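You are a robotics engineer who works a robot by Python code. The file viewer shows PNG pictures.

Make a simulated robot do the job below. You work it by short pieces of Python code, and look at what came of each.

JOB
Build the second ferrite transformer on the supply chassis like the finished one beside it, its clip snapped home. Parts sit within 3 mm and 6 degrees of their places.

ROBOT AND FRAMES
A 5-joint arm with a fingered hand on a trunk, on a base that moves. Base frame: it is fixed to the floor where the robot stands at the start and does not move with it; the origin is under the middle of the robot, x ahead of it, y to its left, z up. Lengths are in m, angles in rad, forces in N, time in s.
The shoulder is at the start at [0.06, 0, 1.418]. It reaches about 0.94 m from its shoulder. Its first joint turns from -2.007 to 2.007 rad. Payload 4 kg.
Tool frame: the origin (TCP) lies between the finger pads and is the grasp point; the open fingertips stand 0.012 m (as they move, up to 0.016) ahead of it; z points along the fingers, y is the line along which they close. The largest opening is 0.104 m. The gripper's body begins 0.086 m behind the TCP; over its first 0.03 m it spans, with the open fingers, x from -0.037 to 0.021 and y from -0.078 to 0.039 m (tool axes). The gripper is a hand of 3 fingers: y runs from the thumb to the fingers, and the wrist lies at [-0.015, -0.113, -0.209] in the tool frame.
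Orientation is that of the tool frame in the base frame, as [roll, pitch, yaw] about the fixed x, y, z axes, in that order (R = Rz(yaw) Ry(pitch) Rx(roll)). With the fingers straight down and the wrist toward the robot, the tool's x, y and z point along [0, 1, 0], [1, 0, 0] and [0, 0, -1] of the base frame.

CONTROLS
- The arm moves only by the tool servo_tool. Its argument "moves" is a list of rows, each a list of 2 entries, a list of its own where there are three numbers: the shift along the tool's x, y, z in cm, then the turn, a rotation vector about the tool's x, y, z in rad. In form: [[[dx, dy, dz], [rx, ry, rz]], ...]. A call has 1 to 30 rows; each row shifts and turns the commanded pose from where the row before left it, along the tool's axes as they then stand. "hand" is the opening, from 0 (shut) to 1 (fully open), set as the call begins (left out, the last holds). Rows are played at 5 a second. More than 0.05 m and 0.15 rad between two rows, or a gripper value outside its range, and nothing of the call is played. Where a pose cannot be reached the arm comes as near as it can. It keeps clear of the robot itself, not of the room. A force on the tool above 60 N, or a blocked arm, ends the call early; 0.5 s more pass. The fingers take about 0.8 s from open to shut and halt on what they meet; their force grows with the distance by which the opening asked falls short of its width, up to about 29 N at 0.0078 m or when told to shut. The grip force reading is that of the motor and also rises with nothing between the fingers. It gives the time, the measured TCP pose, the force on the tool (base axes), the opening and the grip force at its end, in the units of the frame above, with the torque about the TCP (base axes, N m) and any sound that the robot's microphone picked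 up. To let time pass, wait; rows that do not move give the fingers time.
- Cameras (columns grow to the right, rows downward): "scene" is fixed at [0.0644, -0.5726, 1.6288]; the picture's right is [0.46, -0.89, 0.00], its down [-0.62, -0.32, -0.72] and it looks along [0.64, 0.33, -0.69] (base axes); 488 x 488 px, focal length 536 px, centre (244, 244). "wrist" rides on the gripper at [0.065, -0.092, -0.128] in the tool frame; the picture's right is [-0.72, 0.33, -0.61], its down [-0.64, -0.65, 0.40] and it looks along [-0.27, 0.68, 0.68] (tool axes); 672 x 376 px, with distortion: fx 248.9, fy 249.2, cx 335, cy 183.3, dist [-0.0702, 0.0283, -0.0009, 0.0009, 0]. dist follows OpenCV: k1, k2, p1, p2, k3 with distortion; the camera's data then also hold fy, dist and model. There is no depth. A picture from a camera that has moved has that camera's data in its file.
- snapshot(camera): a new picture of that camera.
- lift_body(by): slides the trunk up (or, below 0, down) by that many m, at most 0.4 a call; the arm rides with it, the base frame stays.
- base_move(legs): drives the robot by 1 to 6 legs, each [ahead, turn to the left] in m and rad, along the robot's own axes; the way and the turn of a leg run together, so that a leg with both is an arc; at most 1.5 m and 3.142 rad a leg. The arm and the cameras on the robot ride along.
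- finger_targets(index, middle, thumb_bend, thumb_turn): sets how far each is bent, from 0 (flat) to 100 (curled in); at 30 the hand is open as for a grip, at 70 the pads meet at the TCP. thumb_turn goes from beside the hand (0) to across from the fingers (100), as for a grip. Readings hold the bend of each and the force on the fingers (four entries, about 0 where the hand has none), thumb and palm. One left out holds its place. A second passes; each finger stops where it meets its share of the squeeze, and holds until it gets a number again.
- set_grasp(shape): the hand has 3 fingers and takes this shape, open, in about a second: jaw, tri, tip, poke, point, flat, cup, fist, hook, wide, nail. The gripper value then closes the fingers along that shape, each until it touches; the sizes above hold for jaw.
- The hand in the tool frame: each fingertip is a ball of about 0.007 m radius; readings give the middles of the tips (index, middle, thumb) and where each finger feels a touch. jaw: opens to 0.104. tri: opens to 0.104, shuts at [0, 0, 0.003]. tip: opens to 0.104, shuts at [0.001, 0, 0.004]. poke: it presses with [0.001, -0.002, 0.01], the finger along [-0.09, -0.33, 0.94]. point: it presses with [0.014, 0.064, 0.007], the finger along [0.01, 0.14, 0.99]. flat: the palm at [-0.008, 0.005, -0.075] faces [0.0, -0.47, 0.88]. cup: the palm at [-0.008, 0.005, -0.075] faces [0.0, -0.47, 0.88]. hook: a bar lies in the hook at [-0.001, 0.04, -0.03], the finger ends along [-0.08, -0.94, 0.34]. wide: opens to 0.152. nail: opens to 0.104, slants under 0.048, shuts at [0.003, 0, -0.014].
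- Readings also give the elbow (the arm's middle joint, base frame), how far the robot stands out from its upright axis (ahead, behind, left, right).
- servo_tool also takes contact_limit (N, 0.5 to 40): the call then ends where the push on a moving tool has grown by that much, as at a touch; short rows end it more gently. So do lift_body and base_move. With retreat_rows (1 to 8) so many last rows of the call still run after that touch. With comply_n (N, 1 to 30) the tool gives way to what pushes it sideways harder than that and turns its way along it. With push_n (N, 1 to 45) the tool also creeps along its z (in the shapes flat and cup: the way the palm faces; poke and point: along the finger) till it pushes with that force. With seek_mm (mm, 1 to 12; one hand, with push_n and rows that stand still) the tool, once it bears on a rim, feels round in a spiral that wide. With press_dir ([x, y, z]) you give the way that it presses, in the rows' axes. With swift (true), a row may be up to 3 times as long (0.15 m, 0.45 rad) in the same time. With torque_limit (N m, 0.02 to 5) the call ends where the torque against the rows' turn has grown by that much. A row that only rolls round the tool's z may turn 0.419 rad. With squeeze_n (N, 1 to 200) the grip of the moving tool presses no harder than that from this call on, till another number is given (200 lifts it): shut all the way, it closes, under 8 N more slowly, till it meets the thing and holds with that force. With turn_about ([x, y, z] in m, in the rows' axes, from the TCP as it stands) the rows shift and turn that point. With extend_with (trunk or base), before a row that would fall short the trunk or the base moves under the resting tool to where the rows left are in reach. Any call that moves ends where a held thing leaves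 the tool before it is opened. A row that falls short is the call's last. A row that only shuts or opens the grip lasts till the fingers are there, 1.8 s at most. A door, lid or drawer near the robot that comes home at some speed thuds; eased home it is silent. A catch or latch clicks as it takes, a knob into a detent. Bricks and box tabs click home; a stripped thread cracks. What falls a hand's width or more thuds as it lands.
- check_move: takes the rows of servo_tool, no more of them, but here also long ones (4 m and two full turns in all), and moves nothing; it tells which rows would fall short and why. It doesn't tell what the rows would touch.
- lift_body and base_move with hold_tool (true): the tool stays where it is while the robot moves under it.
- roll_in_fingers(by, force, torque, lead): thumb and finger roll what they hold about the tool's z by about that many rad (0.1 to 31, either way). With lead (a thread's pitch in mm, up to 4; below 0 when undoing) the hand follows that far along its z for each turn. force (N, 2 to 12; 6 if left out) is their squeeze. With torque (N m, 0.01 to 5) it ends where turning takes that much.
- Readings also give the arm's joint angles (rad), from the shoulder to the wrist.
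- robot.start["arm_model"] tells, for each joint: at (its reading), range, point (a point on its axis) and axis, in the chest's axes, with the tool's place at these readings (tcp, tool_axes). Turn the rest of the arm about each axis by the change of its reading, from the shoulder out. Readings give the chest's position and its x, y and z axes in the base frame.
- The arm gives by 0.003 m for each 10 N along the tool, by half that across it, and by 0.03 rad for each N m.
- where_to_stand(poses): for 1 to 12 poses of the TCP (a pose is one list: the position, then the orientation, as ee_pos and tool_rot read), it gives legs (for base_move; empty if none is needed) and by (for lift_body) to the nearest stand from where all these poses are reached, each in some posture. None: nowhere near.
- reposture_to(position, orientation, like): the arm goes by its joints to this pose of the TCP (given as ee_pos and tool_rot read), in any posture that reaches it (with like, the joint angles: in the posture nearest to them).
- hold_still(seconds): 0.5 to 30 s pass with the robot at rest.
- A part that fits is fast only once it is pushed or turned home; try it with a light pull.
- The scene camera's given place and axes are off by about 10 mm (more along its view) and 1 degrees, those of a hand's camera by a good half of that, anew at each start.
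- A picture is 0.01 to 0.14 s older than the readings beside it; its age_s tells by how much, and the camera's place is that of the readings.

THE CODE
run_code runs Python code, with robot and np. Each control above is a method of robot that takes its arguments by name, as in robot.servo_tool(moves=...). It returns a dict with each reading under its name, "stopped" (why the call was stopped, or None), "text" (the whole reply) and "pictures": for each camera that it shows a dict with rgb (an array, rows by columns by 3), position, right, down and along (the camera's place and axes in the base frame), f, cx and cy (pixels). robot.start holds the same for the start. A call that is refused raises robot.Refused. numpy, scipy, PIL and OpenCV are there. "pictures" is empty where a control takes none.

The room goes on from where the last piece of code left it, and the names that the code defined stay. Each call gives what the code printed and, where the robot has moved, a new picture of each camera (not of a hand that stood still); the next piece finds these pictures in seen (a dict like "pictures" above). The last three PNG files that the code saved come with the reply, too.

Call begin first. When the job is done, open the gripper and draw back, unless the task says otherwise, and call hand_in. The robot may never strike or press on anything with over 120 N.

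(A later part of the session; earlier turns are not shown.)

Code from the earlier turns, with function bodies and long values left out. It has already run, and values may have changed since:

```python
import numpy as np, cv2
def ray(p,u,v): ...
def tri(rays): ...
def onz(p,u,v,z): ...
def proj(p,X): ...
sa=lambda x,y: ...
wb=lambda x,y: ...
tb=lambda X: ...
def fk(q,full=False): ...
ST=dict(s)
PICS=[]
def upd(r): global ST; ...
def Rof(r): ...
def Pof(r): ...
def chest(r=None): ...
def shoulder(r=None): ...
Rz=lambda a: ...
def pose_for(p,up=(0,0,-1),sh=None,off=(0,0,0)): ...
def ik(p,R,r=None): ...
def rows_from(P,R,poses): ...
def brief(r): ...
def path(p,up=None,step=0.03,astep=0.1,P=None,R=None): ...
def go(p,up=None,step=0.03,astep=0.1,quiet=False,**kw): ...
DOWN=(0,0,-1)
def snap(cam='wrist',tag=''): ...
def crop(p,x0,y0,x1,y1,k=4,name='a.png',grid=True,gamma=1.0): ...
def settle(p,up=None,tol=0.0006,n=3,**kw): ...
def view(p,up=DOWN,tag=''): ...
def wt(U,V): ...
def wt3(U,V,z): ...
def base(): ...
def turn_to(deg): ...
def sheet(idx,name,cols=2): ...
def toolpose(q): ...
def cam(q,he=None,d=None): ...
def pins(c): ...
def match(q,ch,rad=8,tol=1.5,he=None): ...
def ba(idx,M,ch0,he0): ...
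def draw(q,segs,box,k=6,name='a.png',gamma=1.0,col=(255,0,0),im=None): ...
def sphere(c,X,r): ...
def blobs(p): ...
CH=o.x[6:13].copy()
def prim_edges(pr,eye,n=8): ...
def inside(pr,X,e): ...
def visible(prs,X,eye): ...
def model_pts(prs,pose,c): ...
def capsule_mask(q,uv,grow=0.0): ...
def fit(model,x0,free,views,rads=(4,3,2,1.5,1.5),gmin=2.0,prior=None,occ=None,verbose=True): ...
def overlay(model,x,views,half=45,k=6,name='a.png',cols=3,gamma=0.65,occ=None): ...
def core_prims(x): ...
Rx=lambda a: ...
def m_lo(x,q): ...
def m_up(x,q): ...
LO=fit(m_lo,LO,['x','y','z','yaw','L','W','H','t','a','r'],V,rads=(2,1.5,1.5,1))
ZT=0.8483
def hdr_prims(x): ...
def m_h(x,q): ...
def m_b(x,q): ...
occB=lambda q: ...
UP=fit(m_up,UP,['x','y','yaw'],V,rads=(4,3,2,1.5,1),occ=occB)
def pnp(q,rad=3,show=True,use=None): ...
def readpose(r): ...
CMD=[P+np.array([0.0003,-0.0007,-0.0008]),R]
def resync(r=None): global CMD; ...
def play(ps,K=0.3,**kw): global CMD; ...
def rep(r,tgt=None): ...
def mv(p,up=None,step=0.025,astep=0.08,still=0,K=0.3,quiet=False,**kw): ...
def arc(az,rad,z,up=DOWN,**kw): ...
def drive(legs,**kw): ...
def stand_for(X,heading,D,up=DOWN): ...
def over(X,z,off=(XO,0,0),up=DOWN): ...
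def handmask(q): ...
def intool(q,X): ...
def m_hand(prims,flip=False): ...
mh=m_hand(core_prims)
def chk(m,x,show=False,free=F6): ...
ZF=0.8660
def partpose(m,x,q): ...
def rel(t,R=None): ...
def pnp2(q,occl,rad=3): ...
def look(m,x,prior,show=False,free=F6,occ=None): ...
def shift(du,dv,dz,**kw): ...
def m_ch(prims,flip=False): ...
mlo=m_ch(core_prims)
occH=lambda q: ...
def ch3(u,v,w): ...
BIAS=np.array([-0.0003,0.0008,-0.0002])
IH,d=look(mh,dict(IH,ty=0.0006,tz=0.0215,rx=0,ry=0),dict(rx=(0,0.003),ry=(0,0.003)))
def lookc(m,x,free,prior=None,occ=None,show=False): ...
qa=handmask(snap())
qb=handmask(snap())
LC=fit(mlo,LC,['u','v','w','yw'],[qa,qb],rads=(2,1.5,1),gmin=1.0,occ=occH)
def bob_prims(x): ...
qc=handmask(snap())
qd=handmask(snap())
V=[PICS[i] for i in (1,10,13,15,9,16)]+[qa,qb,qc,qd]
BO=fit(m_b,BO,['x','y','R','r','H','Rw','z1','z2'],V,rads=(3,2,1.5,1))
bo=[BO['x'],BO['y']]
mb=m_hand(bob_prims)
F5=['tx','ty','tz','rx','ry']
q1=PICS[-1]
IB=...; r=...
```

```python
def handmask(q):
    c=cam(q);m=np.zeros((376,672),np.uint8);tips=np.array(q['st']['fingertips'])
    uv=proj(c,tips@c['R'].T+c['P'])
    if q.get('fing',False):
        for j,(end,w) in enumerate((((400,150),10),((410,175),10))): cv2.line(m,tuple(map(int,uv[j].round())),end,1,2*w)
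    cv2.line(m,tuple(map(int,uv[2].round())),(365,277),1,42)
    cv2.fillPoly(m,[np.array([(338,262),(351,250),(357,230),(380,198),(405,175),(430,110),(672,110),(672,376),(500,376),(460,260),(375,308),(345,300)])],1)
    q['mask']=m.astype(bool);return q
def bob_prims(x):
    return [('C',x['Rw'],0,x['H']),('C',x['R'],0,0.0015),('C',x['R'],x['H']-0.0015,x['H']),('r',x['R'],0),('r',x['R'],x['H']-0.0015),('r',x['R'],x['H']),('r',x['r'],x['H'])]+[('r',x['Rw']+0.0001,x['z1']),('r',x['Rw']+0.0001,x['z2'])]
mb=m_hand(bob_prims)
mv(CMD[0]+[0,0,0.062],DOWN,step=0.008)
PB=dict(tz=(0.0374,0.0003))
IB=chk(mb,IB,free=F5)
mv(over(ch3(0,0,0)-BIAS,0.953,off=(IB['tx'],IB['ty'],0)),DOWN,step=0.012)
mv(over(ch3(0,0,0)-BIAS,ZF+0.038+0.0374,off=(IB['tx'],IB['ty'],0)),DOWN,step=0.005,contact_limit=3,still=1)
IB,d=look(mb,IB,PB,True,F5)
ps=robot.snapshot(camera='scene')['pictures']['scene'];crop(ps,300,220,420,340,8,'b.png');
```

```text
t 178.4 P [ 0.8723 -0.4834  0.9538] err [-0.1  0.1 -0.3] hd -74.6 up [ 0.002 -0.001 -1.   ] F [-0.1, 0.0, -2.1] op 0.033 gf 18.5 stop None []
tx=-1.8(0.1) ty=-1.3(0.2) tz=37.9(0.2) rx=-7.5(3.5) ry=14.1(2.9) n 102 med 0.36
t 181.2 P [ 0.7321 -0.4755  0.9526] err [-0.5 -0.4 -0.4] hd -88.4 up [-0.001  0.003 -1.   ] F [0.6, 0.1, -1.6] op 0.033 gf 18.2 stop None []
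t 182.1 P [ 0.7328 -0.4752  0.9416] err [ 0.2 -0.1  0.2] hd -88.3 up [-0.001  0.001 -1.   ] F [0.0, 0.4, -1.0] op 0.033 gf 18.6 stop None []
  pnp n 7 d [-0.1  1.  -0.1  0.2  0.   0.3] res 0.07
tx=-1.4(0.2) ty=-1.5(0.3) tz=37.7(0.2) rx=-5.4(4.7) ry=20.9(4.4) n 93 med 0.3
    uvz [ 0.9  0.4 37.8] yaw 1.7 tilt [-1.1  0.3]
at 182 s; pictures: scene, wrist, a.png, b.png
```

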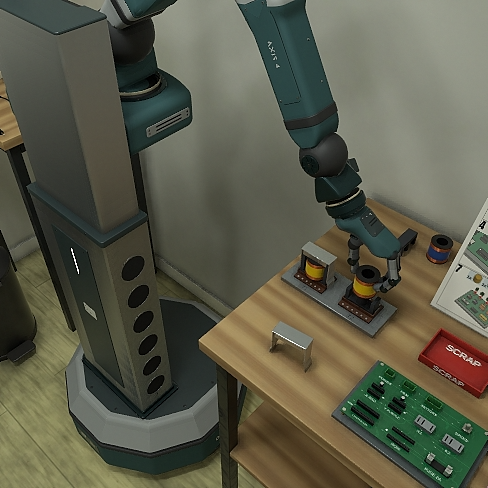

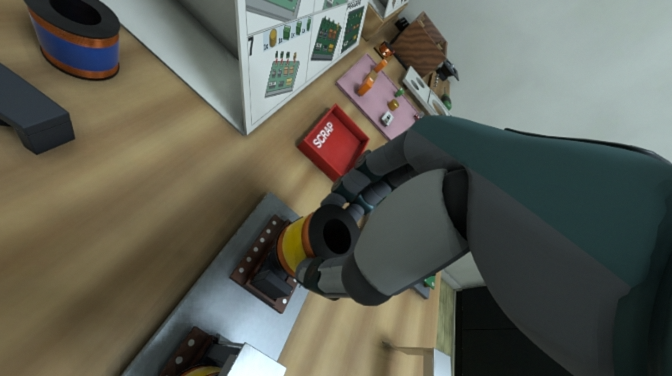

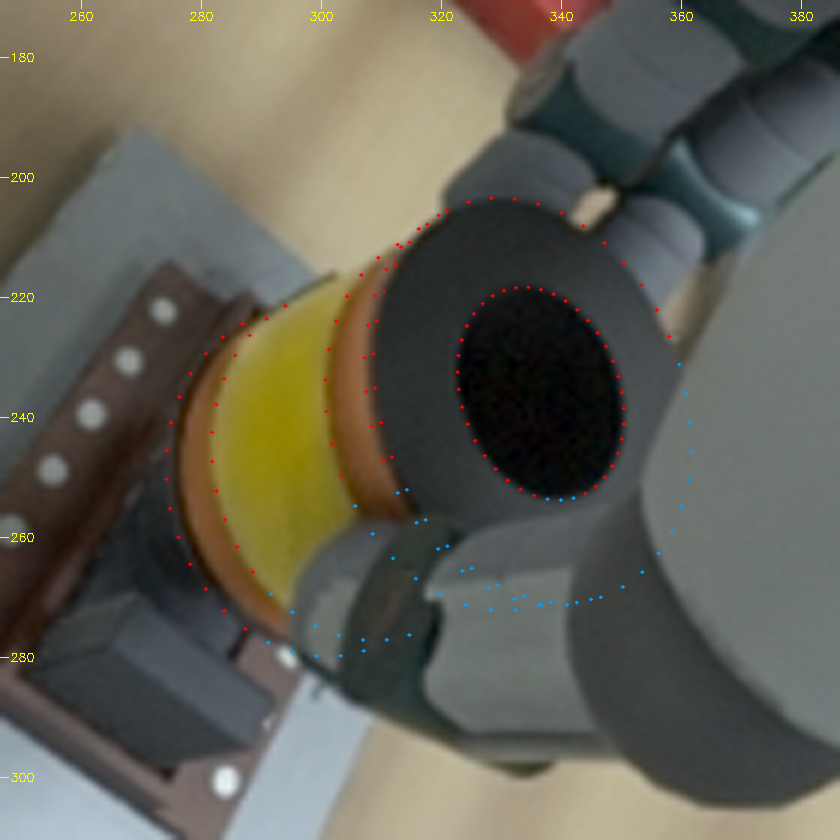

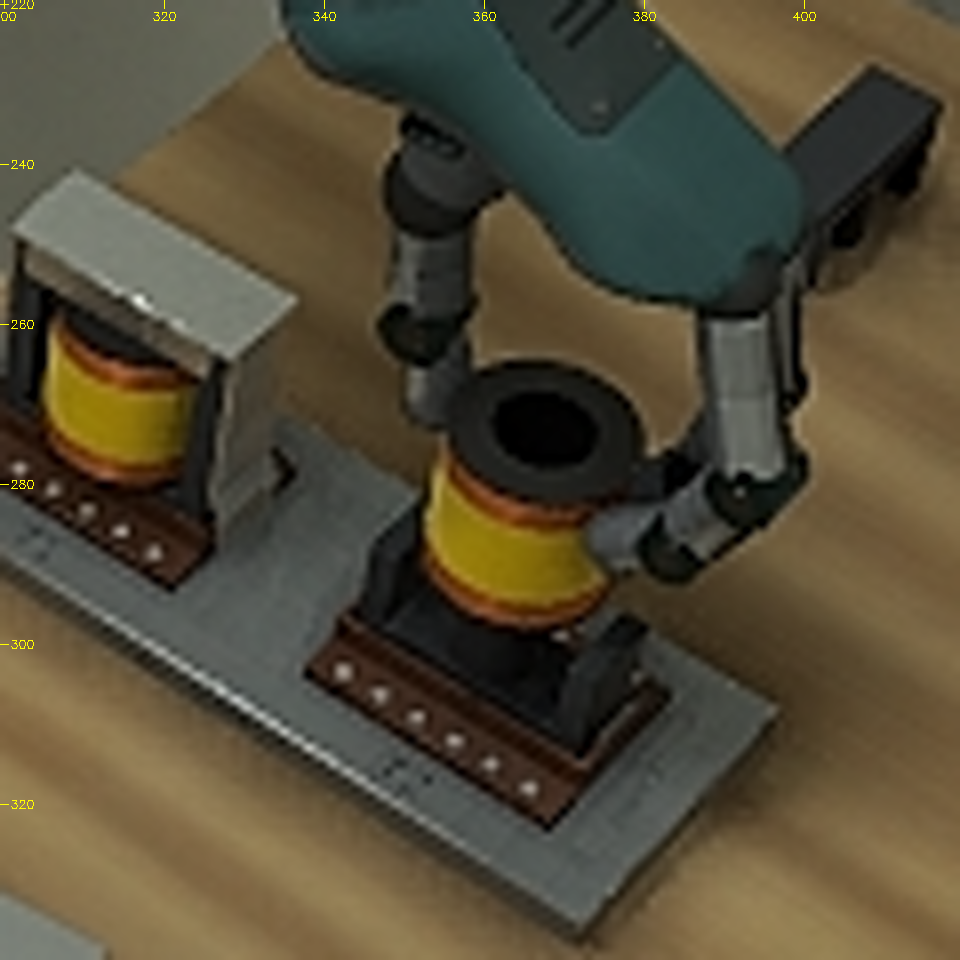

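```python
def aim(off,X,up,**kw):
    """put tool point off at world X (in the commanded frame)"""
    p,R=pose_for(X,up,off=off);kw.setdefault('K',0.0);return mv(p,up,**kw)
UPV=(-0.018,0,-1)
off=np.array([IB['tx'],IB['ty'],IB['tz']]);X=CMD[0]+CMD[1]@off+Rz(CH[3])@np.array([-d[0],-0.0001-d[1],0.0325-d[2]])
r=aim(off,X,UPV,step=0.003,contact_limit=3,still=2)
IB,d=look(mb,IB,PB,False,F5)
if np.hypot(d[0],d[1]+0.0001)>0.0004:
    r=shift(-0.7*d[0],-0.7*(d[1]+0.0001),-0.001,step=0.003,contact_limit=3,still=2);IB,d=look(mb,IB,PB,False,F5)
for i in range(3):
    r=shift(0,0,-0.0025,step=0.00125,contact_limit=3,still=2);IB,d=look(mb,IB,PB,False,F5)
    if r['stopped'] or r.get('mean force',r['force'])[2]>-0.3: break
overlay(mb,IB,[PICS[-1]],70,6)
```

```text
t 183.1 P [ 0.7324 -0.4753  0.9358] err [-0.   0.2 -0.3] hd -87.1 up [-0.017  0.002 -1.   ] F [-0.13, -0.17, -1.59] op 0.033 gf 17.9 stop None []
  pnp n 7 d [-0.4  1.1  0.1  0.2 -0.   0.2] res 0.06
tx=-1.3(0.2) ty=-1.6(0.2) tz=37.6(0.2) rx=-5.3(4.3) ry=23.1(3.9) n 92 med 0.28
    uvz [ 0.3 -0.  32.5] yaw 2.9 tilt [-0.4  0.4]
t 184.1 P [ 0.7332 -0.4763  0.9339] err [ 0.8 -0.8  0.3] hd -87.1 up [-0.017  0.002 -1.   ] F [-0.34, 0.16, -1.71] op 0.033 gf 17.9 stop None []
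  pnp n 7 d [-0.6  0.8 -0.1  0.1  0.1  0.2] res 0.04
tx=-1.3(0.2) ty=-1.6(0.2) tz=37.6(0.2) rx=-4.4(4.2) ry=22.8(4.2) n 94 med 0.28
    uvz [ 0.4 -0.6 30.1] yaw 2.9 tilt [-0.3  0.3]
t 185.1 P [ 0.7328 -0.4763  0.9319] err [ 0.4 -0.8  0.8] hd -87.1 up [-0.017  0.    -1.   ] F [0.5, 0.43, -0.76] op 0.033 gf 17.7 stop None []
  pnp n 7 d [-0.3  1.  -0.4  0.2  0.  -0.2] res 0.07
tx=-1.2(0.2) ty=-1.6(0.3) tz=37.7(0.2) rx=-2.9(4.4) ry=24.9(4.1) n 93 med 0.32
    uvz [ 0.5 -0.5 28. ] yaw 2.9 tilt [-0.5  0.2]
t 186.1 P [ 0.7327 -0.4765  0.9284] err [ 0.3 -1.  -0.2] hd -87.1 up [-0.017  0.    -1.   ] F [0.31, 0.28, -1.89] op 0.033 gf 17.6 stop None []
  pnp n 7 d [-0.3  1.4 -0.3  0.3  0.  -0.1] res 0.08
tx=-1.1(0.2) ty=-1.8(0.2) tz=37.6(0.2) rx=-2.3(4.1) ry=26.2(4.2) n 95 med 0.31
    uvz [ 0.6 -0.6 24.7] yaw 2.9 tilt [-0.6  0.1]
at 186 s; pictures: scene, wrist, a.png
```

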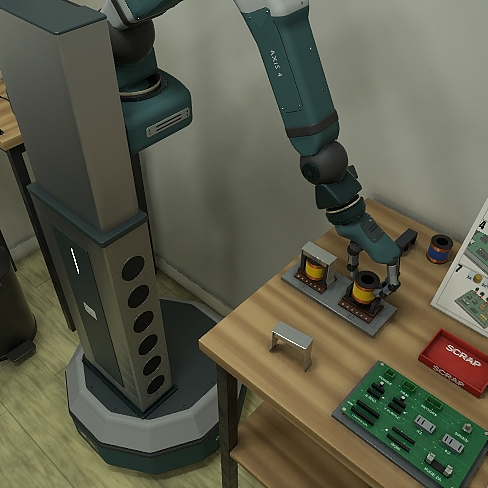

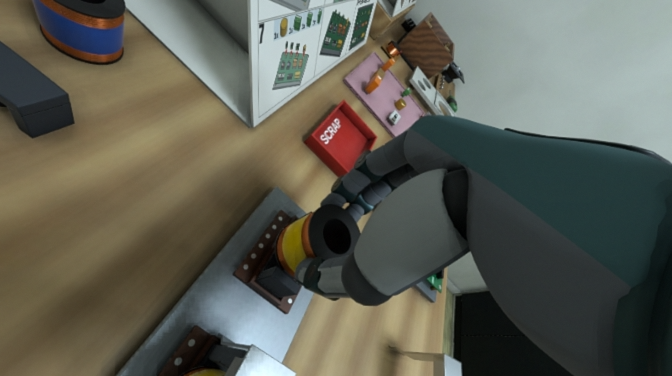

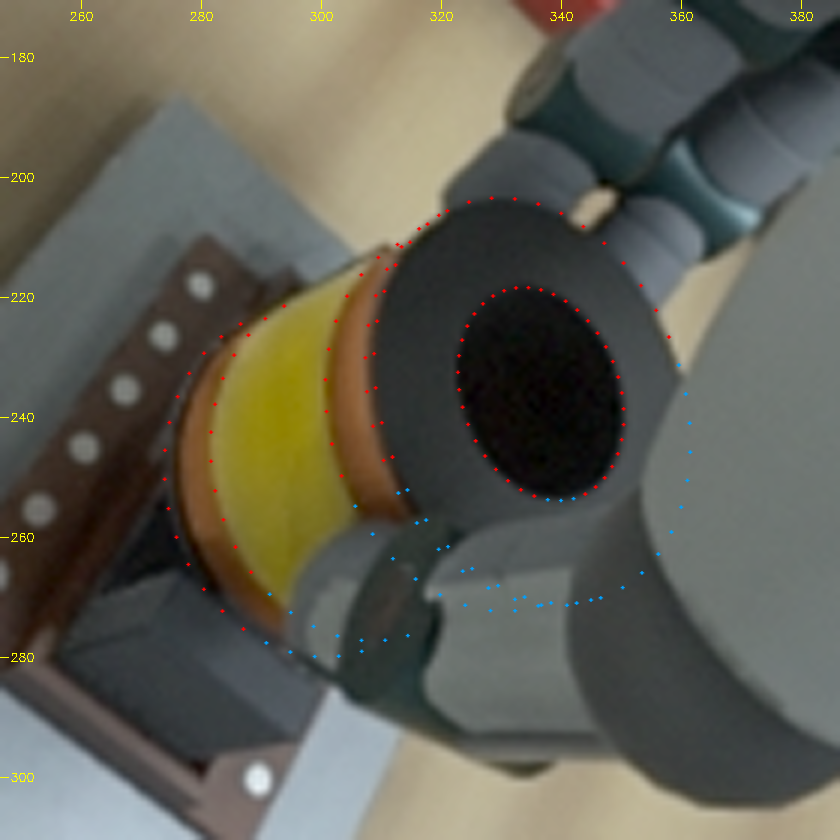

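```python
r=shift(-0.0004,0.0004,-0.004,step=0.002,contact_limit=3,still=2);IB,d=look(mb,IB,PB,False,F5)
for i in range(5):
    if r['stopped'] or r.get('mean force',r['force'])[2]>-0.2: break
    r=shift(0,0,-0.0035,step=0.00175,contact_limit=3,still=2);IB,d=look(mb,IB,PB,False,F5)
print(r['finger forces'],r['touch'])
overlay(mb,IB,[PICS[-1]],70,6)
ps=robot.snapshot(camera='scene')['pictures']['scene'];crop(ps,290,220,410,340,8,'b.png');
```

```text
t 187.3 P [ 0.7316 -0.4744  0.9243] err [-0.5  0.7 -0.3] hd -87.1 up [-0.018  0.001 -1.   ] F [0.43, -0.49, -1.84] op 0.033 gf 17.6 stop None []
  pnp n 7 d [-0.   0.2  0.2  0.1  0.   0.3] res 0.05
tx=-0.6(0.2) ty=-1.4(0.3) tz=37.8(0.2) rx=-7.8(4.6) ry=42.2(4.1) n 94 med 0.34
    uvz [ 0.   0.1 20.8] yaw 2.9 tilt [-1.4  0.4]
t 188.3 P [ 0.7315 -0.4752  0.9214] err [-0.7 -0.1  0.3] hd -87.1 up [-0.018  0.002 -1.   ] F [0.0, 0.19, -1.62] op 0.033 gf 18.2 stop None []
  pnp n 7 d [ 0.1  0.9 -0.2  0.1  0.   0.1] res 0.06
tx=-0.9(0.2) ty=-1.6(0.3) tz=37.6(0.2) rx=-5.2(5.0) ry=31.0(4.1) n 90 med 0.27
    uvz [-0.   0.  17.4] yaw 2.9 tilt [-0.8  0.4]
t 189.3 P [ 0.7323 -0.4761  0.9168] err [ 0.2 -1.  -0.8] hd -87.2 up [-0.017  0.002 -1.   ] F [0.13, 0.4, -1.73] op 0.033 gf 17.8 stop None []
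  pnp n 7 d [-0.3  0.8  0.3  0.  -0.   0.3] res 0.06
tx=-1.0(0.2) ty=-1.8(0.3) tz=37.5(0.2) rx=-3.1(5.2) ry=25.2(4.1) n 91 med 0.38
    uvz [-0.  -0.2 13.9] yaw 2.8 tilt [-0.4  0.3]
t 190.3 P [ 0.7319 -0.4755  0.9153] err [-0.2 -0.5  1.2] hd -87.1 up [-0.018  0.002 -1.   ] F [0.44, -0.25, -1.51] op 0.033 gf 18.0 stop None []
  pnp n 7 d [-0.4  1.3 -0.2  0.2  0.1  0.2] res 0.06
tx=-0.7(0.2) ty=-1.5(0.3) tz=37.7(0.2) rx=-6.2(4.7) ry=38.5(4.2) n 85 med 0.33
    uvz [-0.1 -0.2 10.8] yaw 2.9 tilt [-1.2  0.4]
t 191.3 P [ 0.7313 -0.4754  0.9126] err [-0.8 -0.3  2. ] hd -87.2 up [-0.018  0.003 -1.   ] F [0.8, -1.0, -0.13] op 0.033 gf 17.8 stop None []
  pnp n 6 d [-0.4  1.4 -0.6  0.1 -0.   0.1] res 0.08
tx=-1.0(0.2) ty=-1.7(0.3) tz=37.4(0.2) rx=-0.7(5.1) ry=25.4(4.3) n 88 med 0.33
    uvz [-0.8  0.1  8.3] yaw 2.8 tilt [-0.4  0.1]
[11.4, 7.3, 0.0, 0.1, 16.2, 0.0] [[0.0038, 0.018, 0.0043], [-0.0076, 0.0192, 0.0035], [0.0005, -0.0236, 0.0029]]
at 191 s; pictures: scene, wrist, a.png, b.png
```

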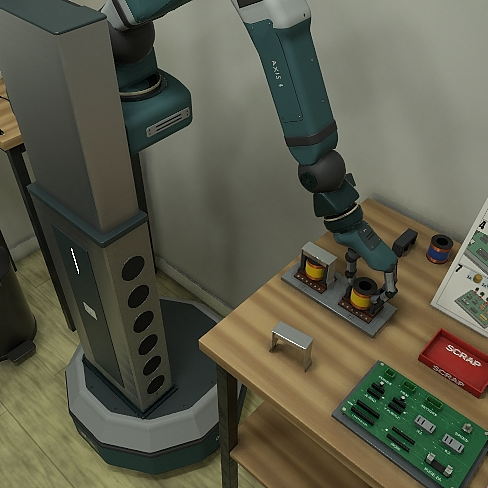

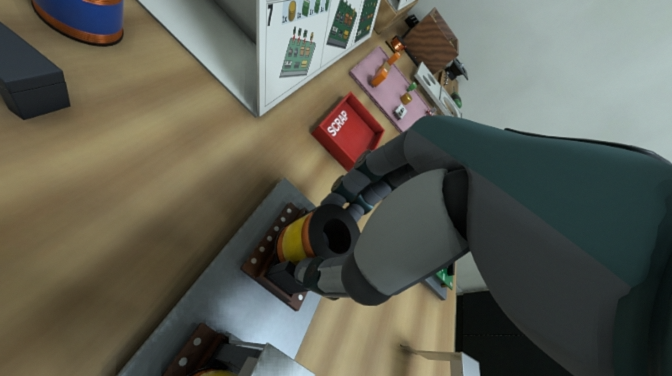

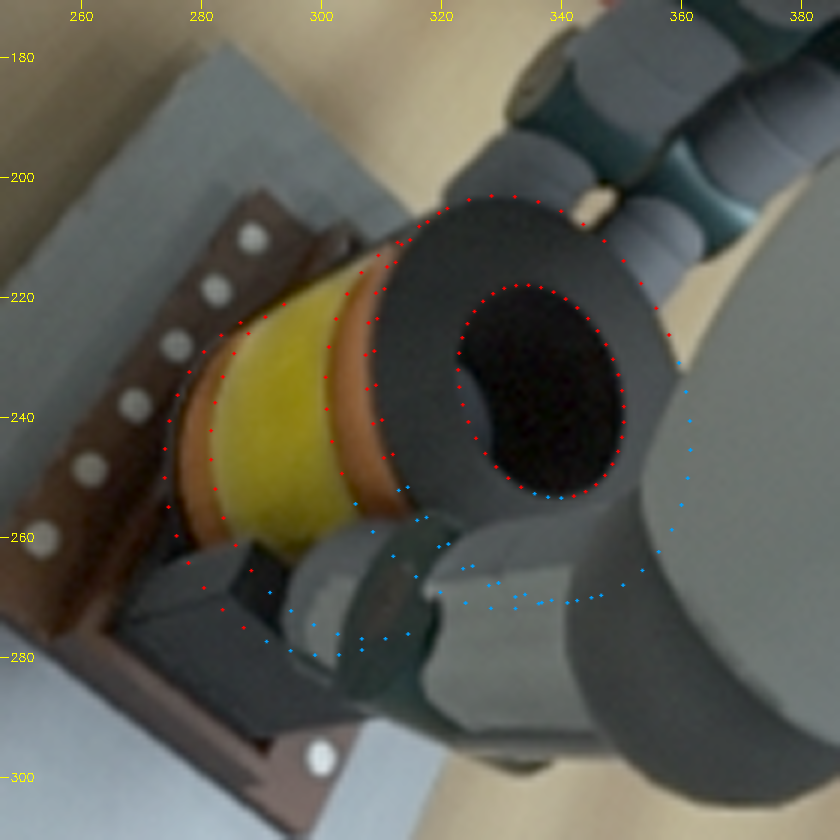

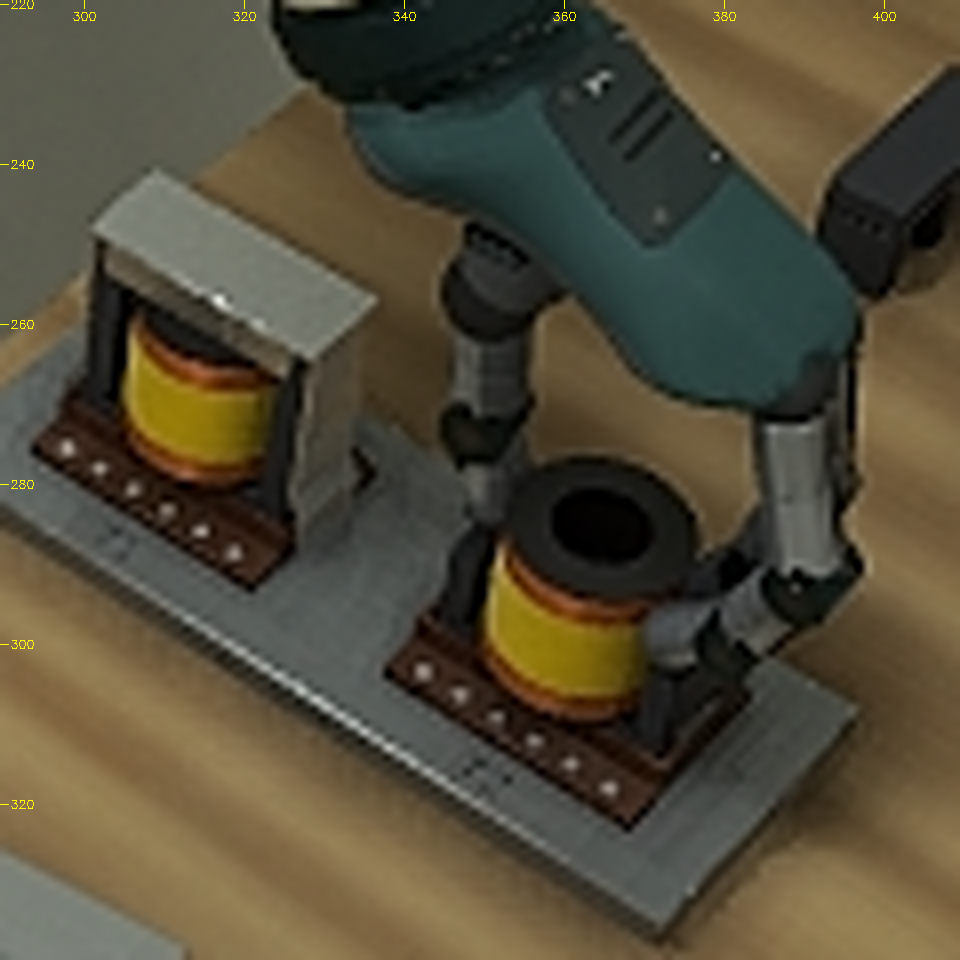

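```python
r=shift(0.0005,0,0,still=4,hand=0.56)
r=shift(0,0,0.045,step=0.008,contact_limit=4,still=1)
UPV=DOWN
mbc=m_ch(bob_prims);BC=dict(BO,u=0,v=0,w=0.0076,yw=0,ru=0,rv=0)
qa=handmask(snap());pnp2(qa,[mlo(LC,qa),mbc(BC,qa)])
shift(-0.03,0.02,0.03,still=1)
qb=handmask(snap());pnp2(qb,[mlo(LC,qb),mbc(BC,qb)])
BC=fit(mbc,BC,['u','v','w'],[qa,qb],rads=(2,1.5,1),gmin=1.0,occ=lambda q:[mlo(LC,q)])
LC2=fit(mlo,LC,['u','v','yw'],[qa,qb],rads=(2,1.5,1),gmin=1.0,occ=lambda q:occH(q)+[mbc(BC,q)])
overlay(mbc,BC,[qa,qb],60,6)
def view(p,up=DOWN,tag=''):
    r=mv(p,up,still=2);q=handmask(snap(tag=tag));print('  pic',len(PICS)-1);return q
qc=view(wt3(0.06,-0.10,0.97));qd=view(wt3(0.03,-0.13,0.95),(0.4,0,-1))
crop(qc,170,130,390,340,5,'b.png',gamma=0.8);crop(qd,130,110,390,340,4,'c.png',gamma=0.8);
```

```text
t 192.4 P [ 0.7321 -0.475   0.9107] err [-0.5  0.2  0.1] hd -87.2 up [-0.018  0.002 -1.   ] F [-0.17, -0.39, 0.51] op 0.0592 gf 0.0 stop None []
t 194.8 P [ 0.7334 -0.4759  0.9561] err [ 0.8 -0.8  0.4] hd -87.1 up [-0.017  0.002 -1.   ] F [0.0, -0.7, -0.5] op 0.0592 gf 0.1 stop None []
  pnp n 6 d [-0.7  1.5 -0.2  0.2  0.1  0.1] res 0.07
t 195.9 P [ 0.7094 -0.4499  0.9867] err [ 0.9 -1.6  1.1] hd -91.5 up [ 0.     0.004 -1.   ] F [0.1, -0.5, -0.3] op 0.0592 gf 0.0 stop None []
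  pnp n 6 d [-0.2  1.2 -0.3  0.3  0.2  0.4] res 0.08
u=-0.7(0.1) v=0.4(0.1) w=8.3(0.2) n 234 med 0.39
u=-0.5(0.1) v=-0.5(0.1) yw=-7.7(2.9) n 67 med 0.33
t 198.1 P [ 0.5635 -0.3507  0.9704] err [1.9 0.3 0.4] hd -110.3 up [ 0.001  0.002 -1.   ] F [-0.38, 0.33, 0.0] op 0.0592 gf 0.1 stop None []
  pic 78
t 199.5 P [ 0.541  -0.3636  0.9586] err [16.   8.8  8.6] hd -128.5 up [ 0.216 -0.001 -0.976] F [-0.2, -0.3, 0.7] op 0.0592 gf 0.1 stop None []
  pic 79
at 199 s; pictures: scene, wrist, a.png, b.png, c.png
```

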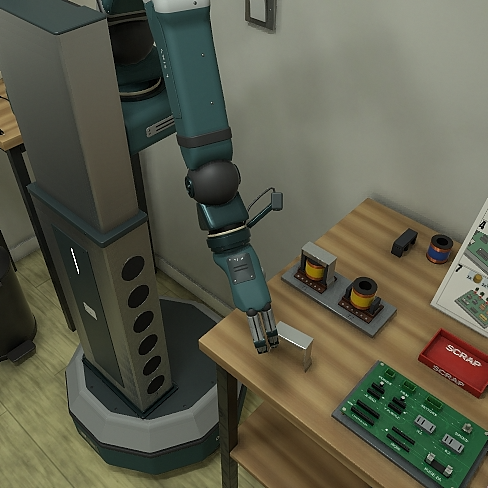

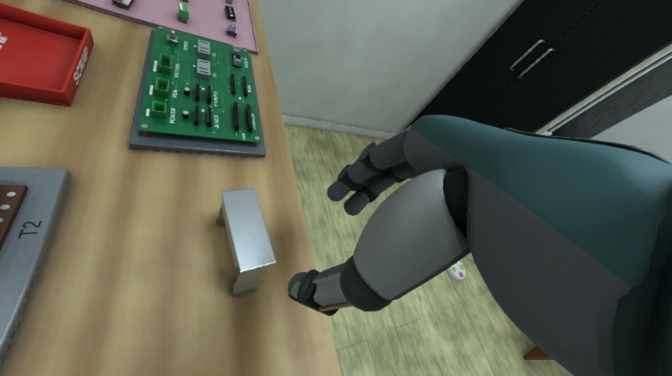

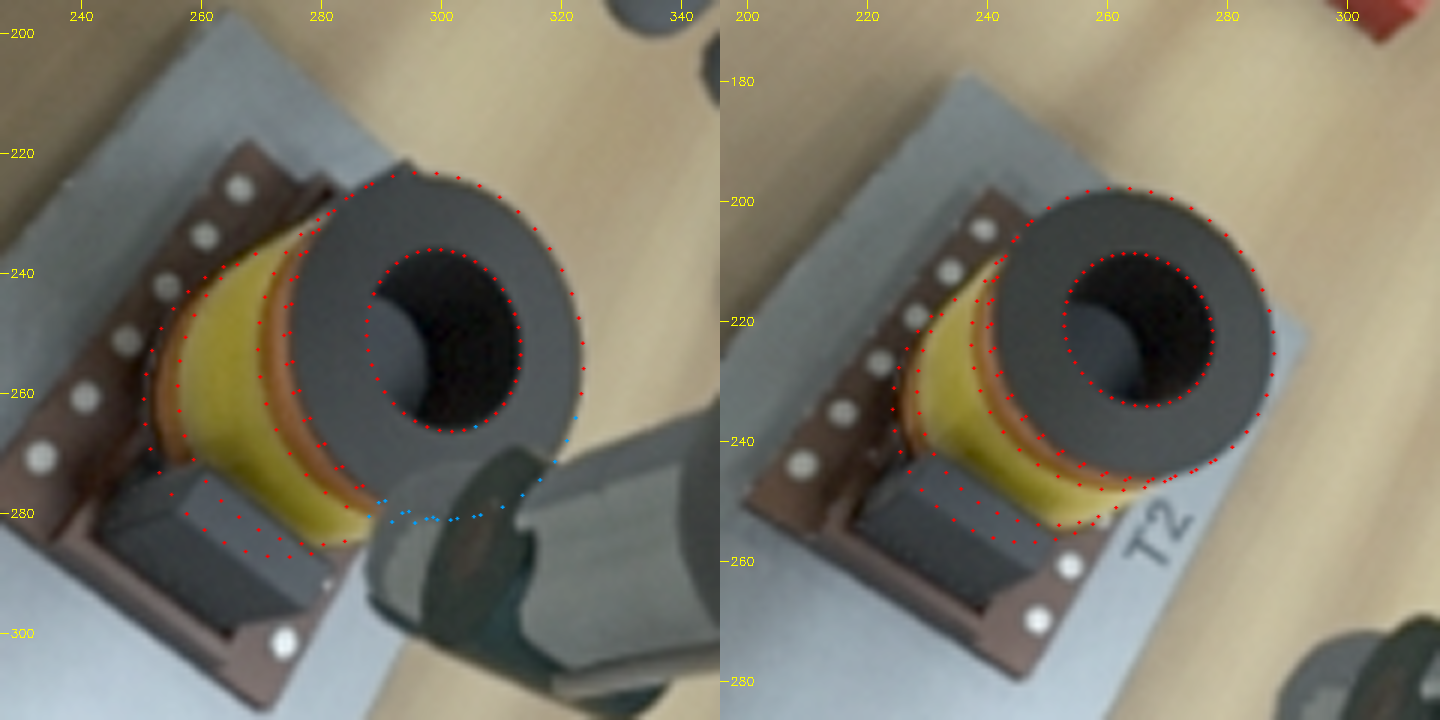

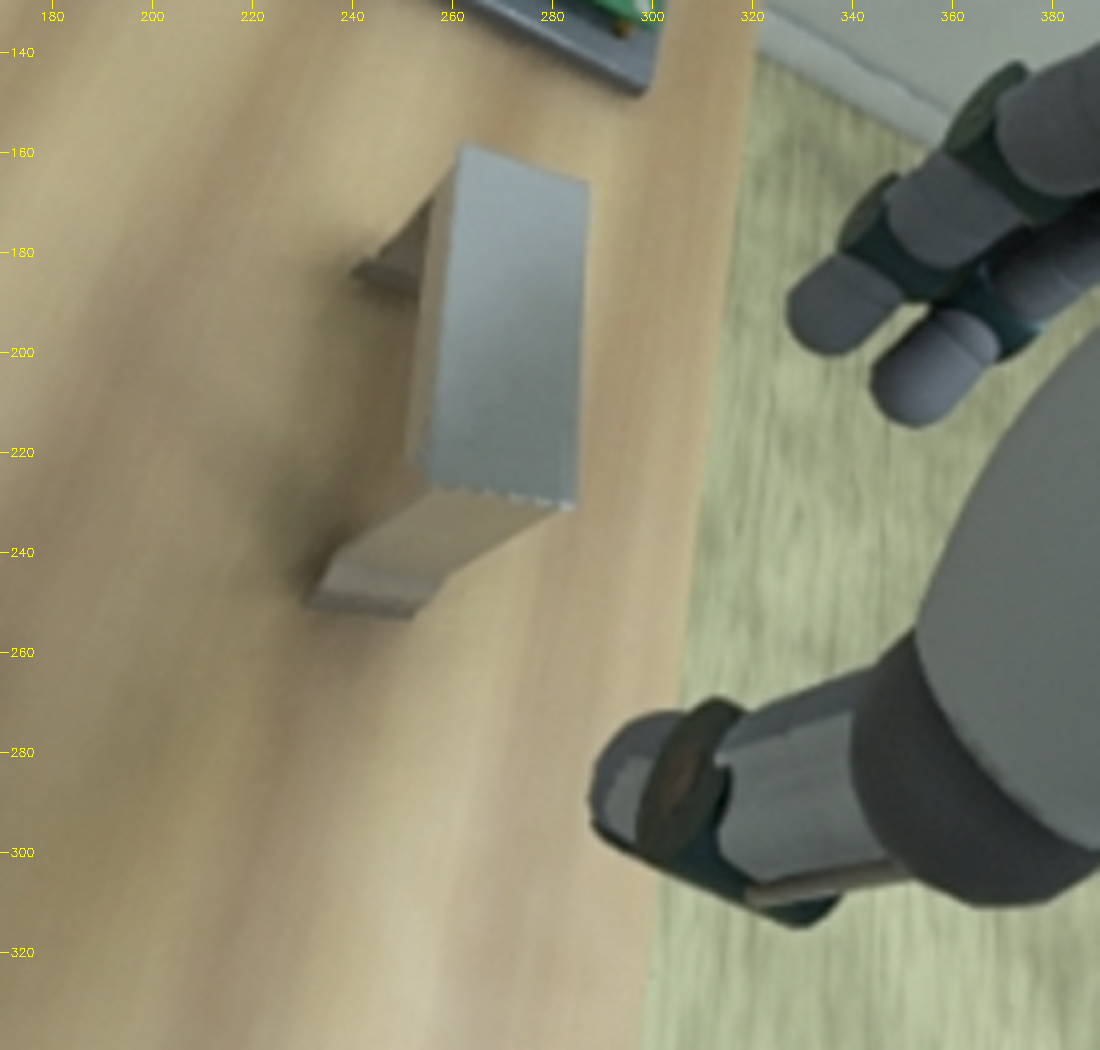

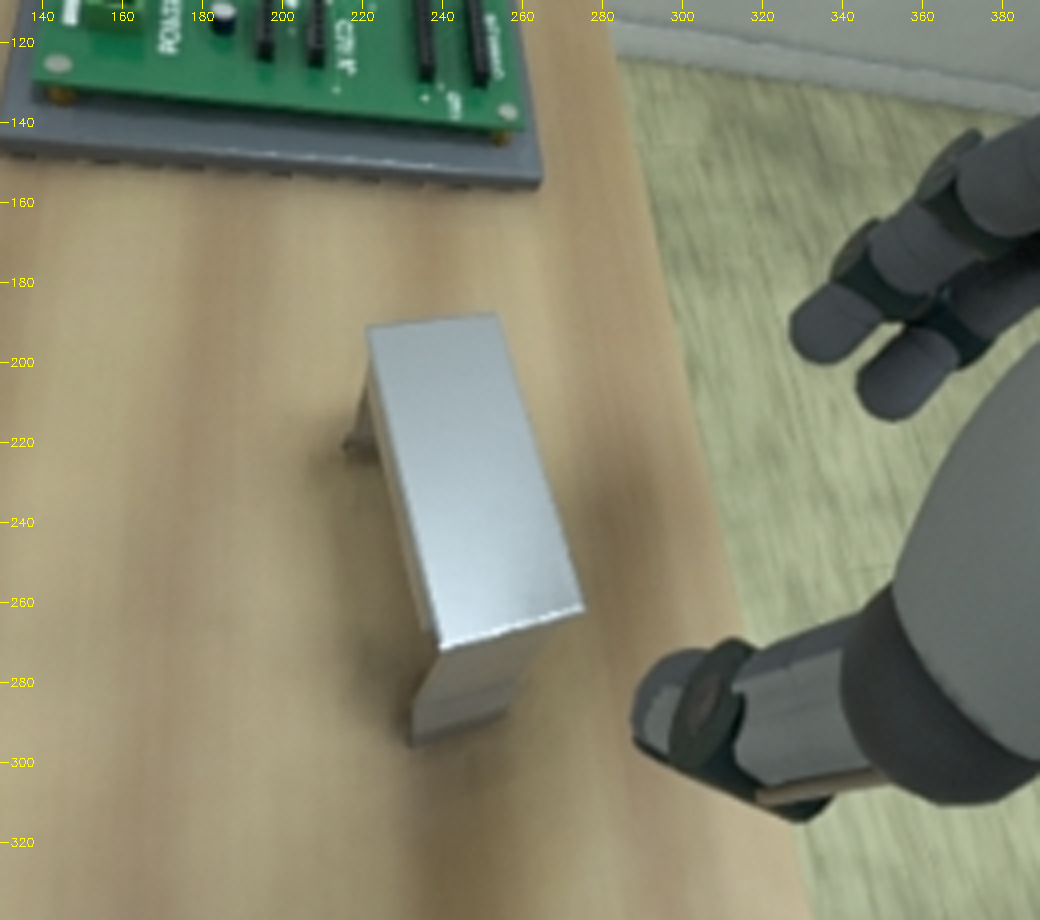

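```python
resync();mv(CMD[0]+[0.03,0,0.04],DOWN);arc(-90,0.42,1.03)
V=[PICS[i] for i in (1,10,13,15,9,2)]
def to_front(V,U=-0.352):
    drive([[-0.47-base()[0][0],0]])
    turn_to(90)
    drive([[V-base()[0][1],0]])
    if abs(V-base()[0][1])>0.003: drive([[V-base()[0][1],0]])
    turn_to(45);arc(-45,0.42,1.03);turn_to(0);arc(0,0.42,1.03)
    if abs(base()[1])>1: turn_to(0)
    drive([[U-base()[0][0],0]])
sh=stand_for([UP['x'],UP['y']],UP['yaw']+0.02,0.75);print(tb(sh))
to_front(tb(sh)[1]+0.002)
print(tb(shoulder()),np.arctan2(*pose_for([UP['x'],UP['y'],0.87])[1][[1,0],1]),UP['yaw'])
```

```text
t 201.0 P [ 0.5702 -0.3632  0.9976] err [-0.8  0.4 -1.1] hd -108.5 up [-0.002  0.003 -1.   ] F [0.2, -0.3, 0.8] op 0.0592 gf 0.3 stop None []
t 203.0 P [ 0.7389 -0.3166  1.0298] err [-1.3  1.7 -0.2] hd -92.1 up [-0.003  0.005 -1.   ] F [0.7, -0.5, -0.8] op 0.0591 gf 0.1 stop None []
[-0.2921 -0.1679]
base [-0.4554  0.3983] 0.09 stop None op 0.0591 gf 0.1
base [-0.4567  0.397 ] 90.79 stop None op 0.0591 gf 0.0
base [-0.4496 -0.1719] 90.62 stop None op 0.0591 gf 0.1
base [-0.4484 -0.167 ] 90.5 stop None op 0.0591 gf 0.1
base [-0.4473 -0.1662] 44.95 stop None op 0.0591 gf 0.0
t 221.0 P [ 0.5087 -0.3614  1.0294] err [-1.2  0.9 -0.6] hd -2.4 up [ 0.002 -0.005 -1.   ] F [-0.2, 0.2, -0.2] op 0.0591 gf 0.1 stop None []
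base [-0.4504 -0.1641] -0.03 stop None op 0.0591 gf 0.1
t 226.9 P [ 0.5143 -0.4074  1.0288] err [-1.9  0.1 -1.2] hd -2.6 up [ 0.002 -0.005 -1.   ] F [0.4, 0.9, 0.0] op 0.0591 gf 0.0 stop None []
base [-0.3501 -0.1668] 0.09 stop None op 0.0591 gf 0.1
[-0.2914 -0.1657] -0.2526947067473244 -0.26982484227353914
at 229 s; pictures: scene, wrist
```

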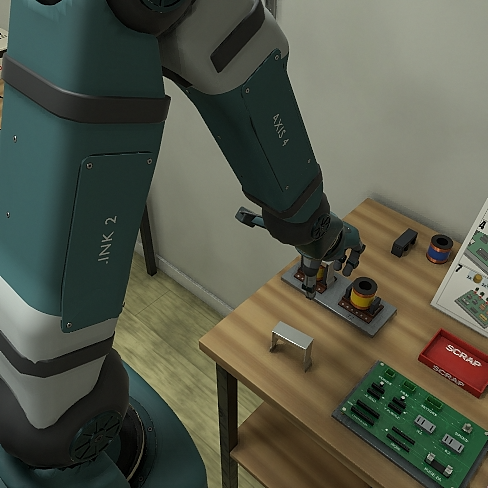

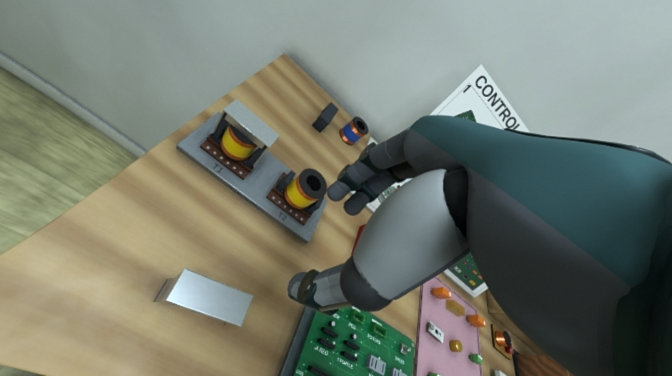

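```python
up_=[UP['x'],UP['y']]
mv(over(up_,0.99),DOWN,hand=0.74)
mv(over(up_,0.92,off=(-0.002,0,0)),DOWN,step=0.015,still=2)
q=handmask(snap());UP2=fit(m_up,UP,['x','y','yaw'],[q],rads=(3,2,1.5),gmin=1.5)
up_=[(UP['x']+UP2['x'])/2,(UP['y']+UP2['y'])/2]
mv(over(up_,ZT+0.0225,off=(-0.0018,-0.0005,0)),DOWN,step=0.006,contact_limit=3,still=2)
q2=handmask(snap());UP2=fit(m_up,UP2,['x','y','z','yaw'],[q2],rads=(3,2,1.5),gmin=1.5,prior=dict(z=(ZT,0.0005)))
print('core in tool',1e3*intool(q2,[UP2['x'],UP2['y'],UP2['z']]))
overlay(m_up,UP2,[q,q2],65,6)
```

```text
t 231.8 P [ 0.9363 -0.4963  0.988 ] err [ 1.6 -0.2 -2. ] hd -0.0 up [ 0.002 -0.007 -1.   ] F [0.6, 0.7, -0.4] op 0.0773 gf 0.0 stop None []
t 233.5 P [ 0.9353 -0.4979  0.9193] err [ 0.6 -1.9 -0.7] hd -0.1 up [ 0.001 -0.004 -1.   ] F [0.22, -0.05, -0.04] op 0.0773 gf 0.1 stop None []
x=934.7(0.1) y=-499.3(0.1) yaw=-265.4(2.3) n 114 med 0.47
t 236.0 P [ 0.9352 -0.4969  0.8714] err [-0.2  0.1  0.6] hd -0.1 up [ 0.001 -0.003 -1.   ] F [-0.3, -0.21, -0.18] op 0.0773 gf 0.1 stop None []
x=934.5(0.2) y=-499.2(0.2) z=848.4(0.3) yaw=-266.5(2.2) n 110 med 0.33
core in tool [-2.5221 -0.2401 22.8986]
at 236 s; pictures: scene, wrist, a.png
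```

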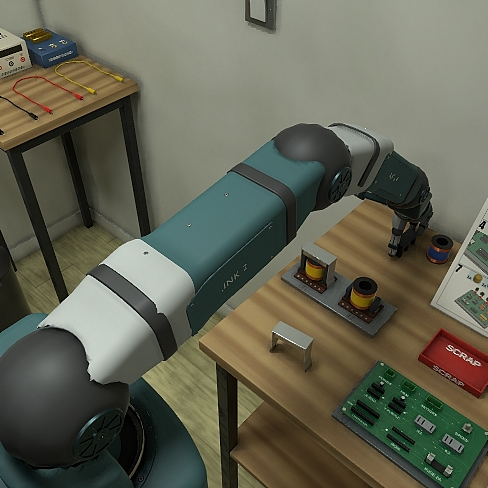

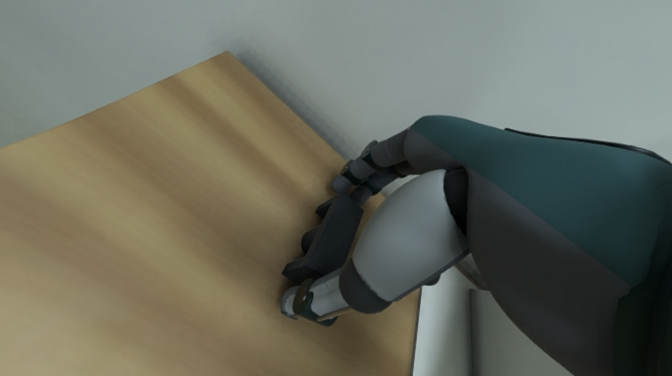

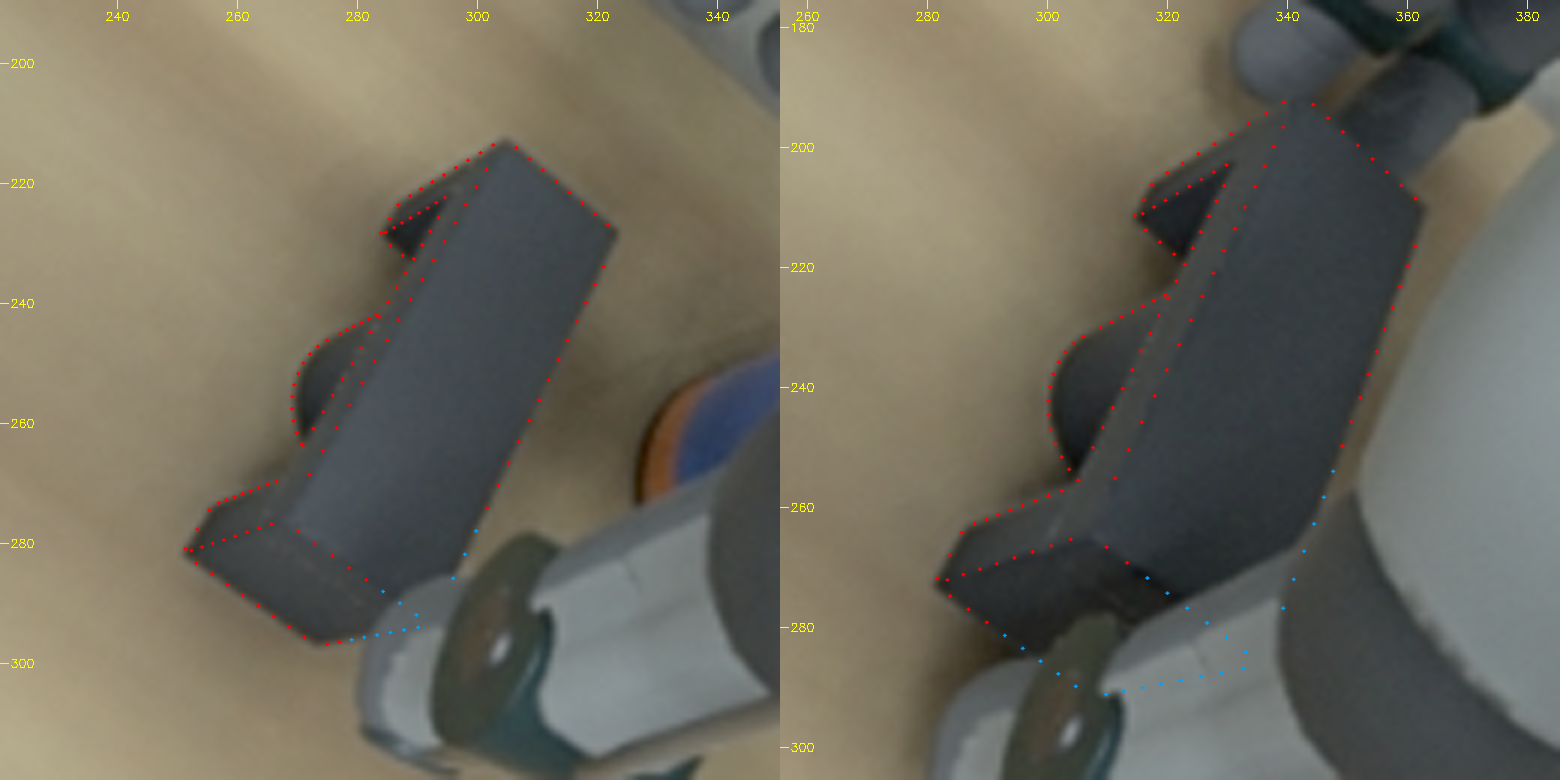

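```python
mv(CMD[0]+CMD[1]@np.array([-0.0005,0,0]),DOWN,still=1,K=0)
r=mv(CMD[0],DOWN,still=7,hand=0.0,squeeze_n=20);print(r['finger forces'],r['touch'])
mu=m_hand(core_prims,True)
IU=dict(LO,tx=-0.002,ty=0,tz=0.0228,rx=0,ry=0,rz=0.015)
IU=chk(mu,IU);q1=PICS[-1];tz0=IU['tz']
for i in range(3):
    r=mv(CMD[0]+[0,0,0.002],DOWN,still=2,K=0.1);IU=chk(mu,IU)
if abs(IU['tz']-tz0)<0.001:
    mv(CMD[0]+[0,0,0.03],DOWN,step=0.004,still=1);IU=chk(mu,IU)
overlay(mu,IU,[q1,PICS[-1]],60,7)
```

```text
t 236.9 P [ 0.9354 -0.4969  0.8719] err [0.2 0.6 0.9] hd 0.1 up [-0.     0.002 -1.   ] F [0.4, -0.4, 0.5] op 0.0773 gf 0.0 stop None []
t 239.2 P [ 0.9355 -0.4971  0.8713] err [0.3 0.4 0.4] hd 0.1 up [-0.     0.002 -1.   ] F [0.23, -0.31, -0.16] op 0.051 gf 20.5 stop None []
[12.7, 7.6, 0.1, 0.1, 20.2, 0.0] [[0.0061, 0.0281, 0.0043], [-0.011, 0.0262, 0.0039], [-0.0002, -0.0316, 0.0033]]
tx=-2.5(0.2) ty=-1.5(0.3) tz=22.1(0.5) rx=9.0(9.7) ry=-9.8(4.5) rz=19.1(3.6) n 95 med 0.3
t 239.9 P [ 0.9362 -0.4978  0.873 ] err [ 0.9 -0.5 -0.1] hd 0.1 up [-0.002  0.003 -1.   ] F [-0.51, 0.41, -0.51] op 0.051 gf 20.2 stop None []
tx=-2.2(0.2) ty=-1.7(0.3) tz=22.0(0.4) rx=15.4(9.2) ry=2.6(4.3) rz=21.4(3.6) n 98 med 0.33
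t 240.7 P [ 0.9361 -0.4972  0.8747] err [ 0.7  0.2 -0.4] hd 0.1 up [-0.001  0.002 -1.   ] F [-0.13, 0.13, -1.15] op 0.051 gf 20.0 stop None []
tx=-2.6(0.2) ty=-1.7(0.3) tz=22.4(0.5) rx=10.8(8.2) ry=1.2(4.4) rz=22.5(3.0) n 96 med 0.31
t 241.3 P [ 0.9357 -0.4981  0.8762] err [ 0.2 -0.7 -0.9] hd 0.1 up [-0.001  0.001 -1.   ] F [0.6, -0.14, -1.3] op 0.0511 gf 20.5 stop None []
tx=-2.6(0.2) ty=-1.7(0.3) tz=22.3(0.4) rx=10.2(7.8) ry=0.0(4.6) rz=23.1(2.8) n 94 med 0.3
t 243.2 P [ 0.9358 -0.4968  0.9067] err [ 0.3  0.7 -0.3] hd 0.1 up [-0.     0.002 -1.   ] F [-0.5, 0.8, -1.8] op 0.0511 gf 19.8 stop None []
tx=-3.3(0.2) ty=-1.4(0.3) tz=22.7(0.5) rx=-2.4(6.1) ry=5.7(4.4) rz=-1.0(2.8) n 99 med 0.27
at 243 s; pictures: scene, wrist, a.png
```

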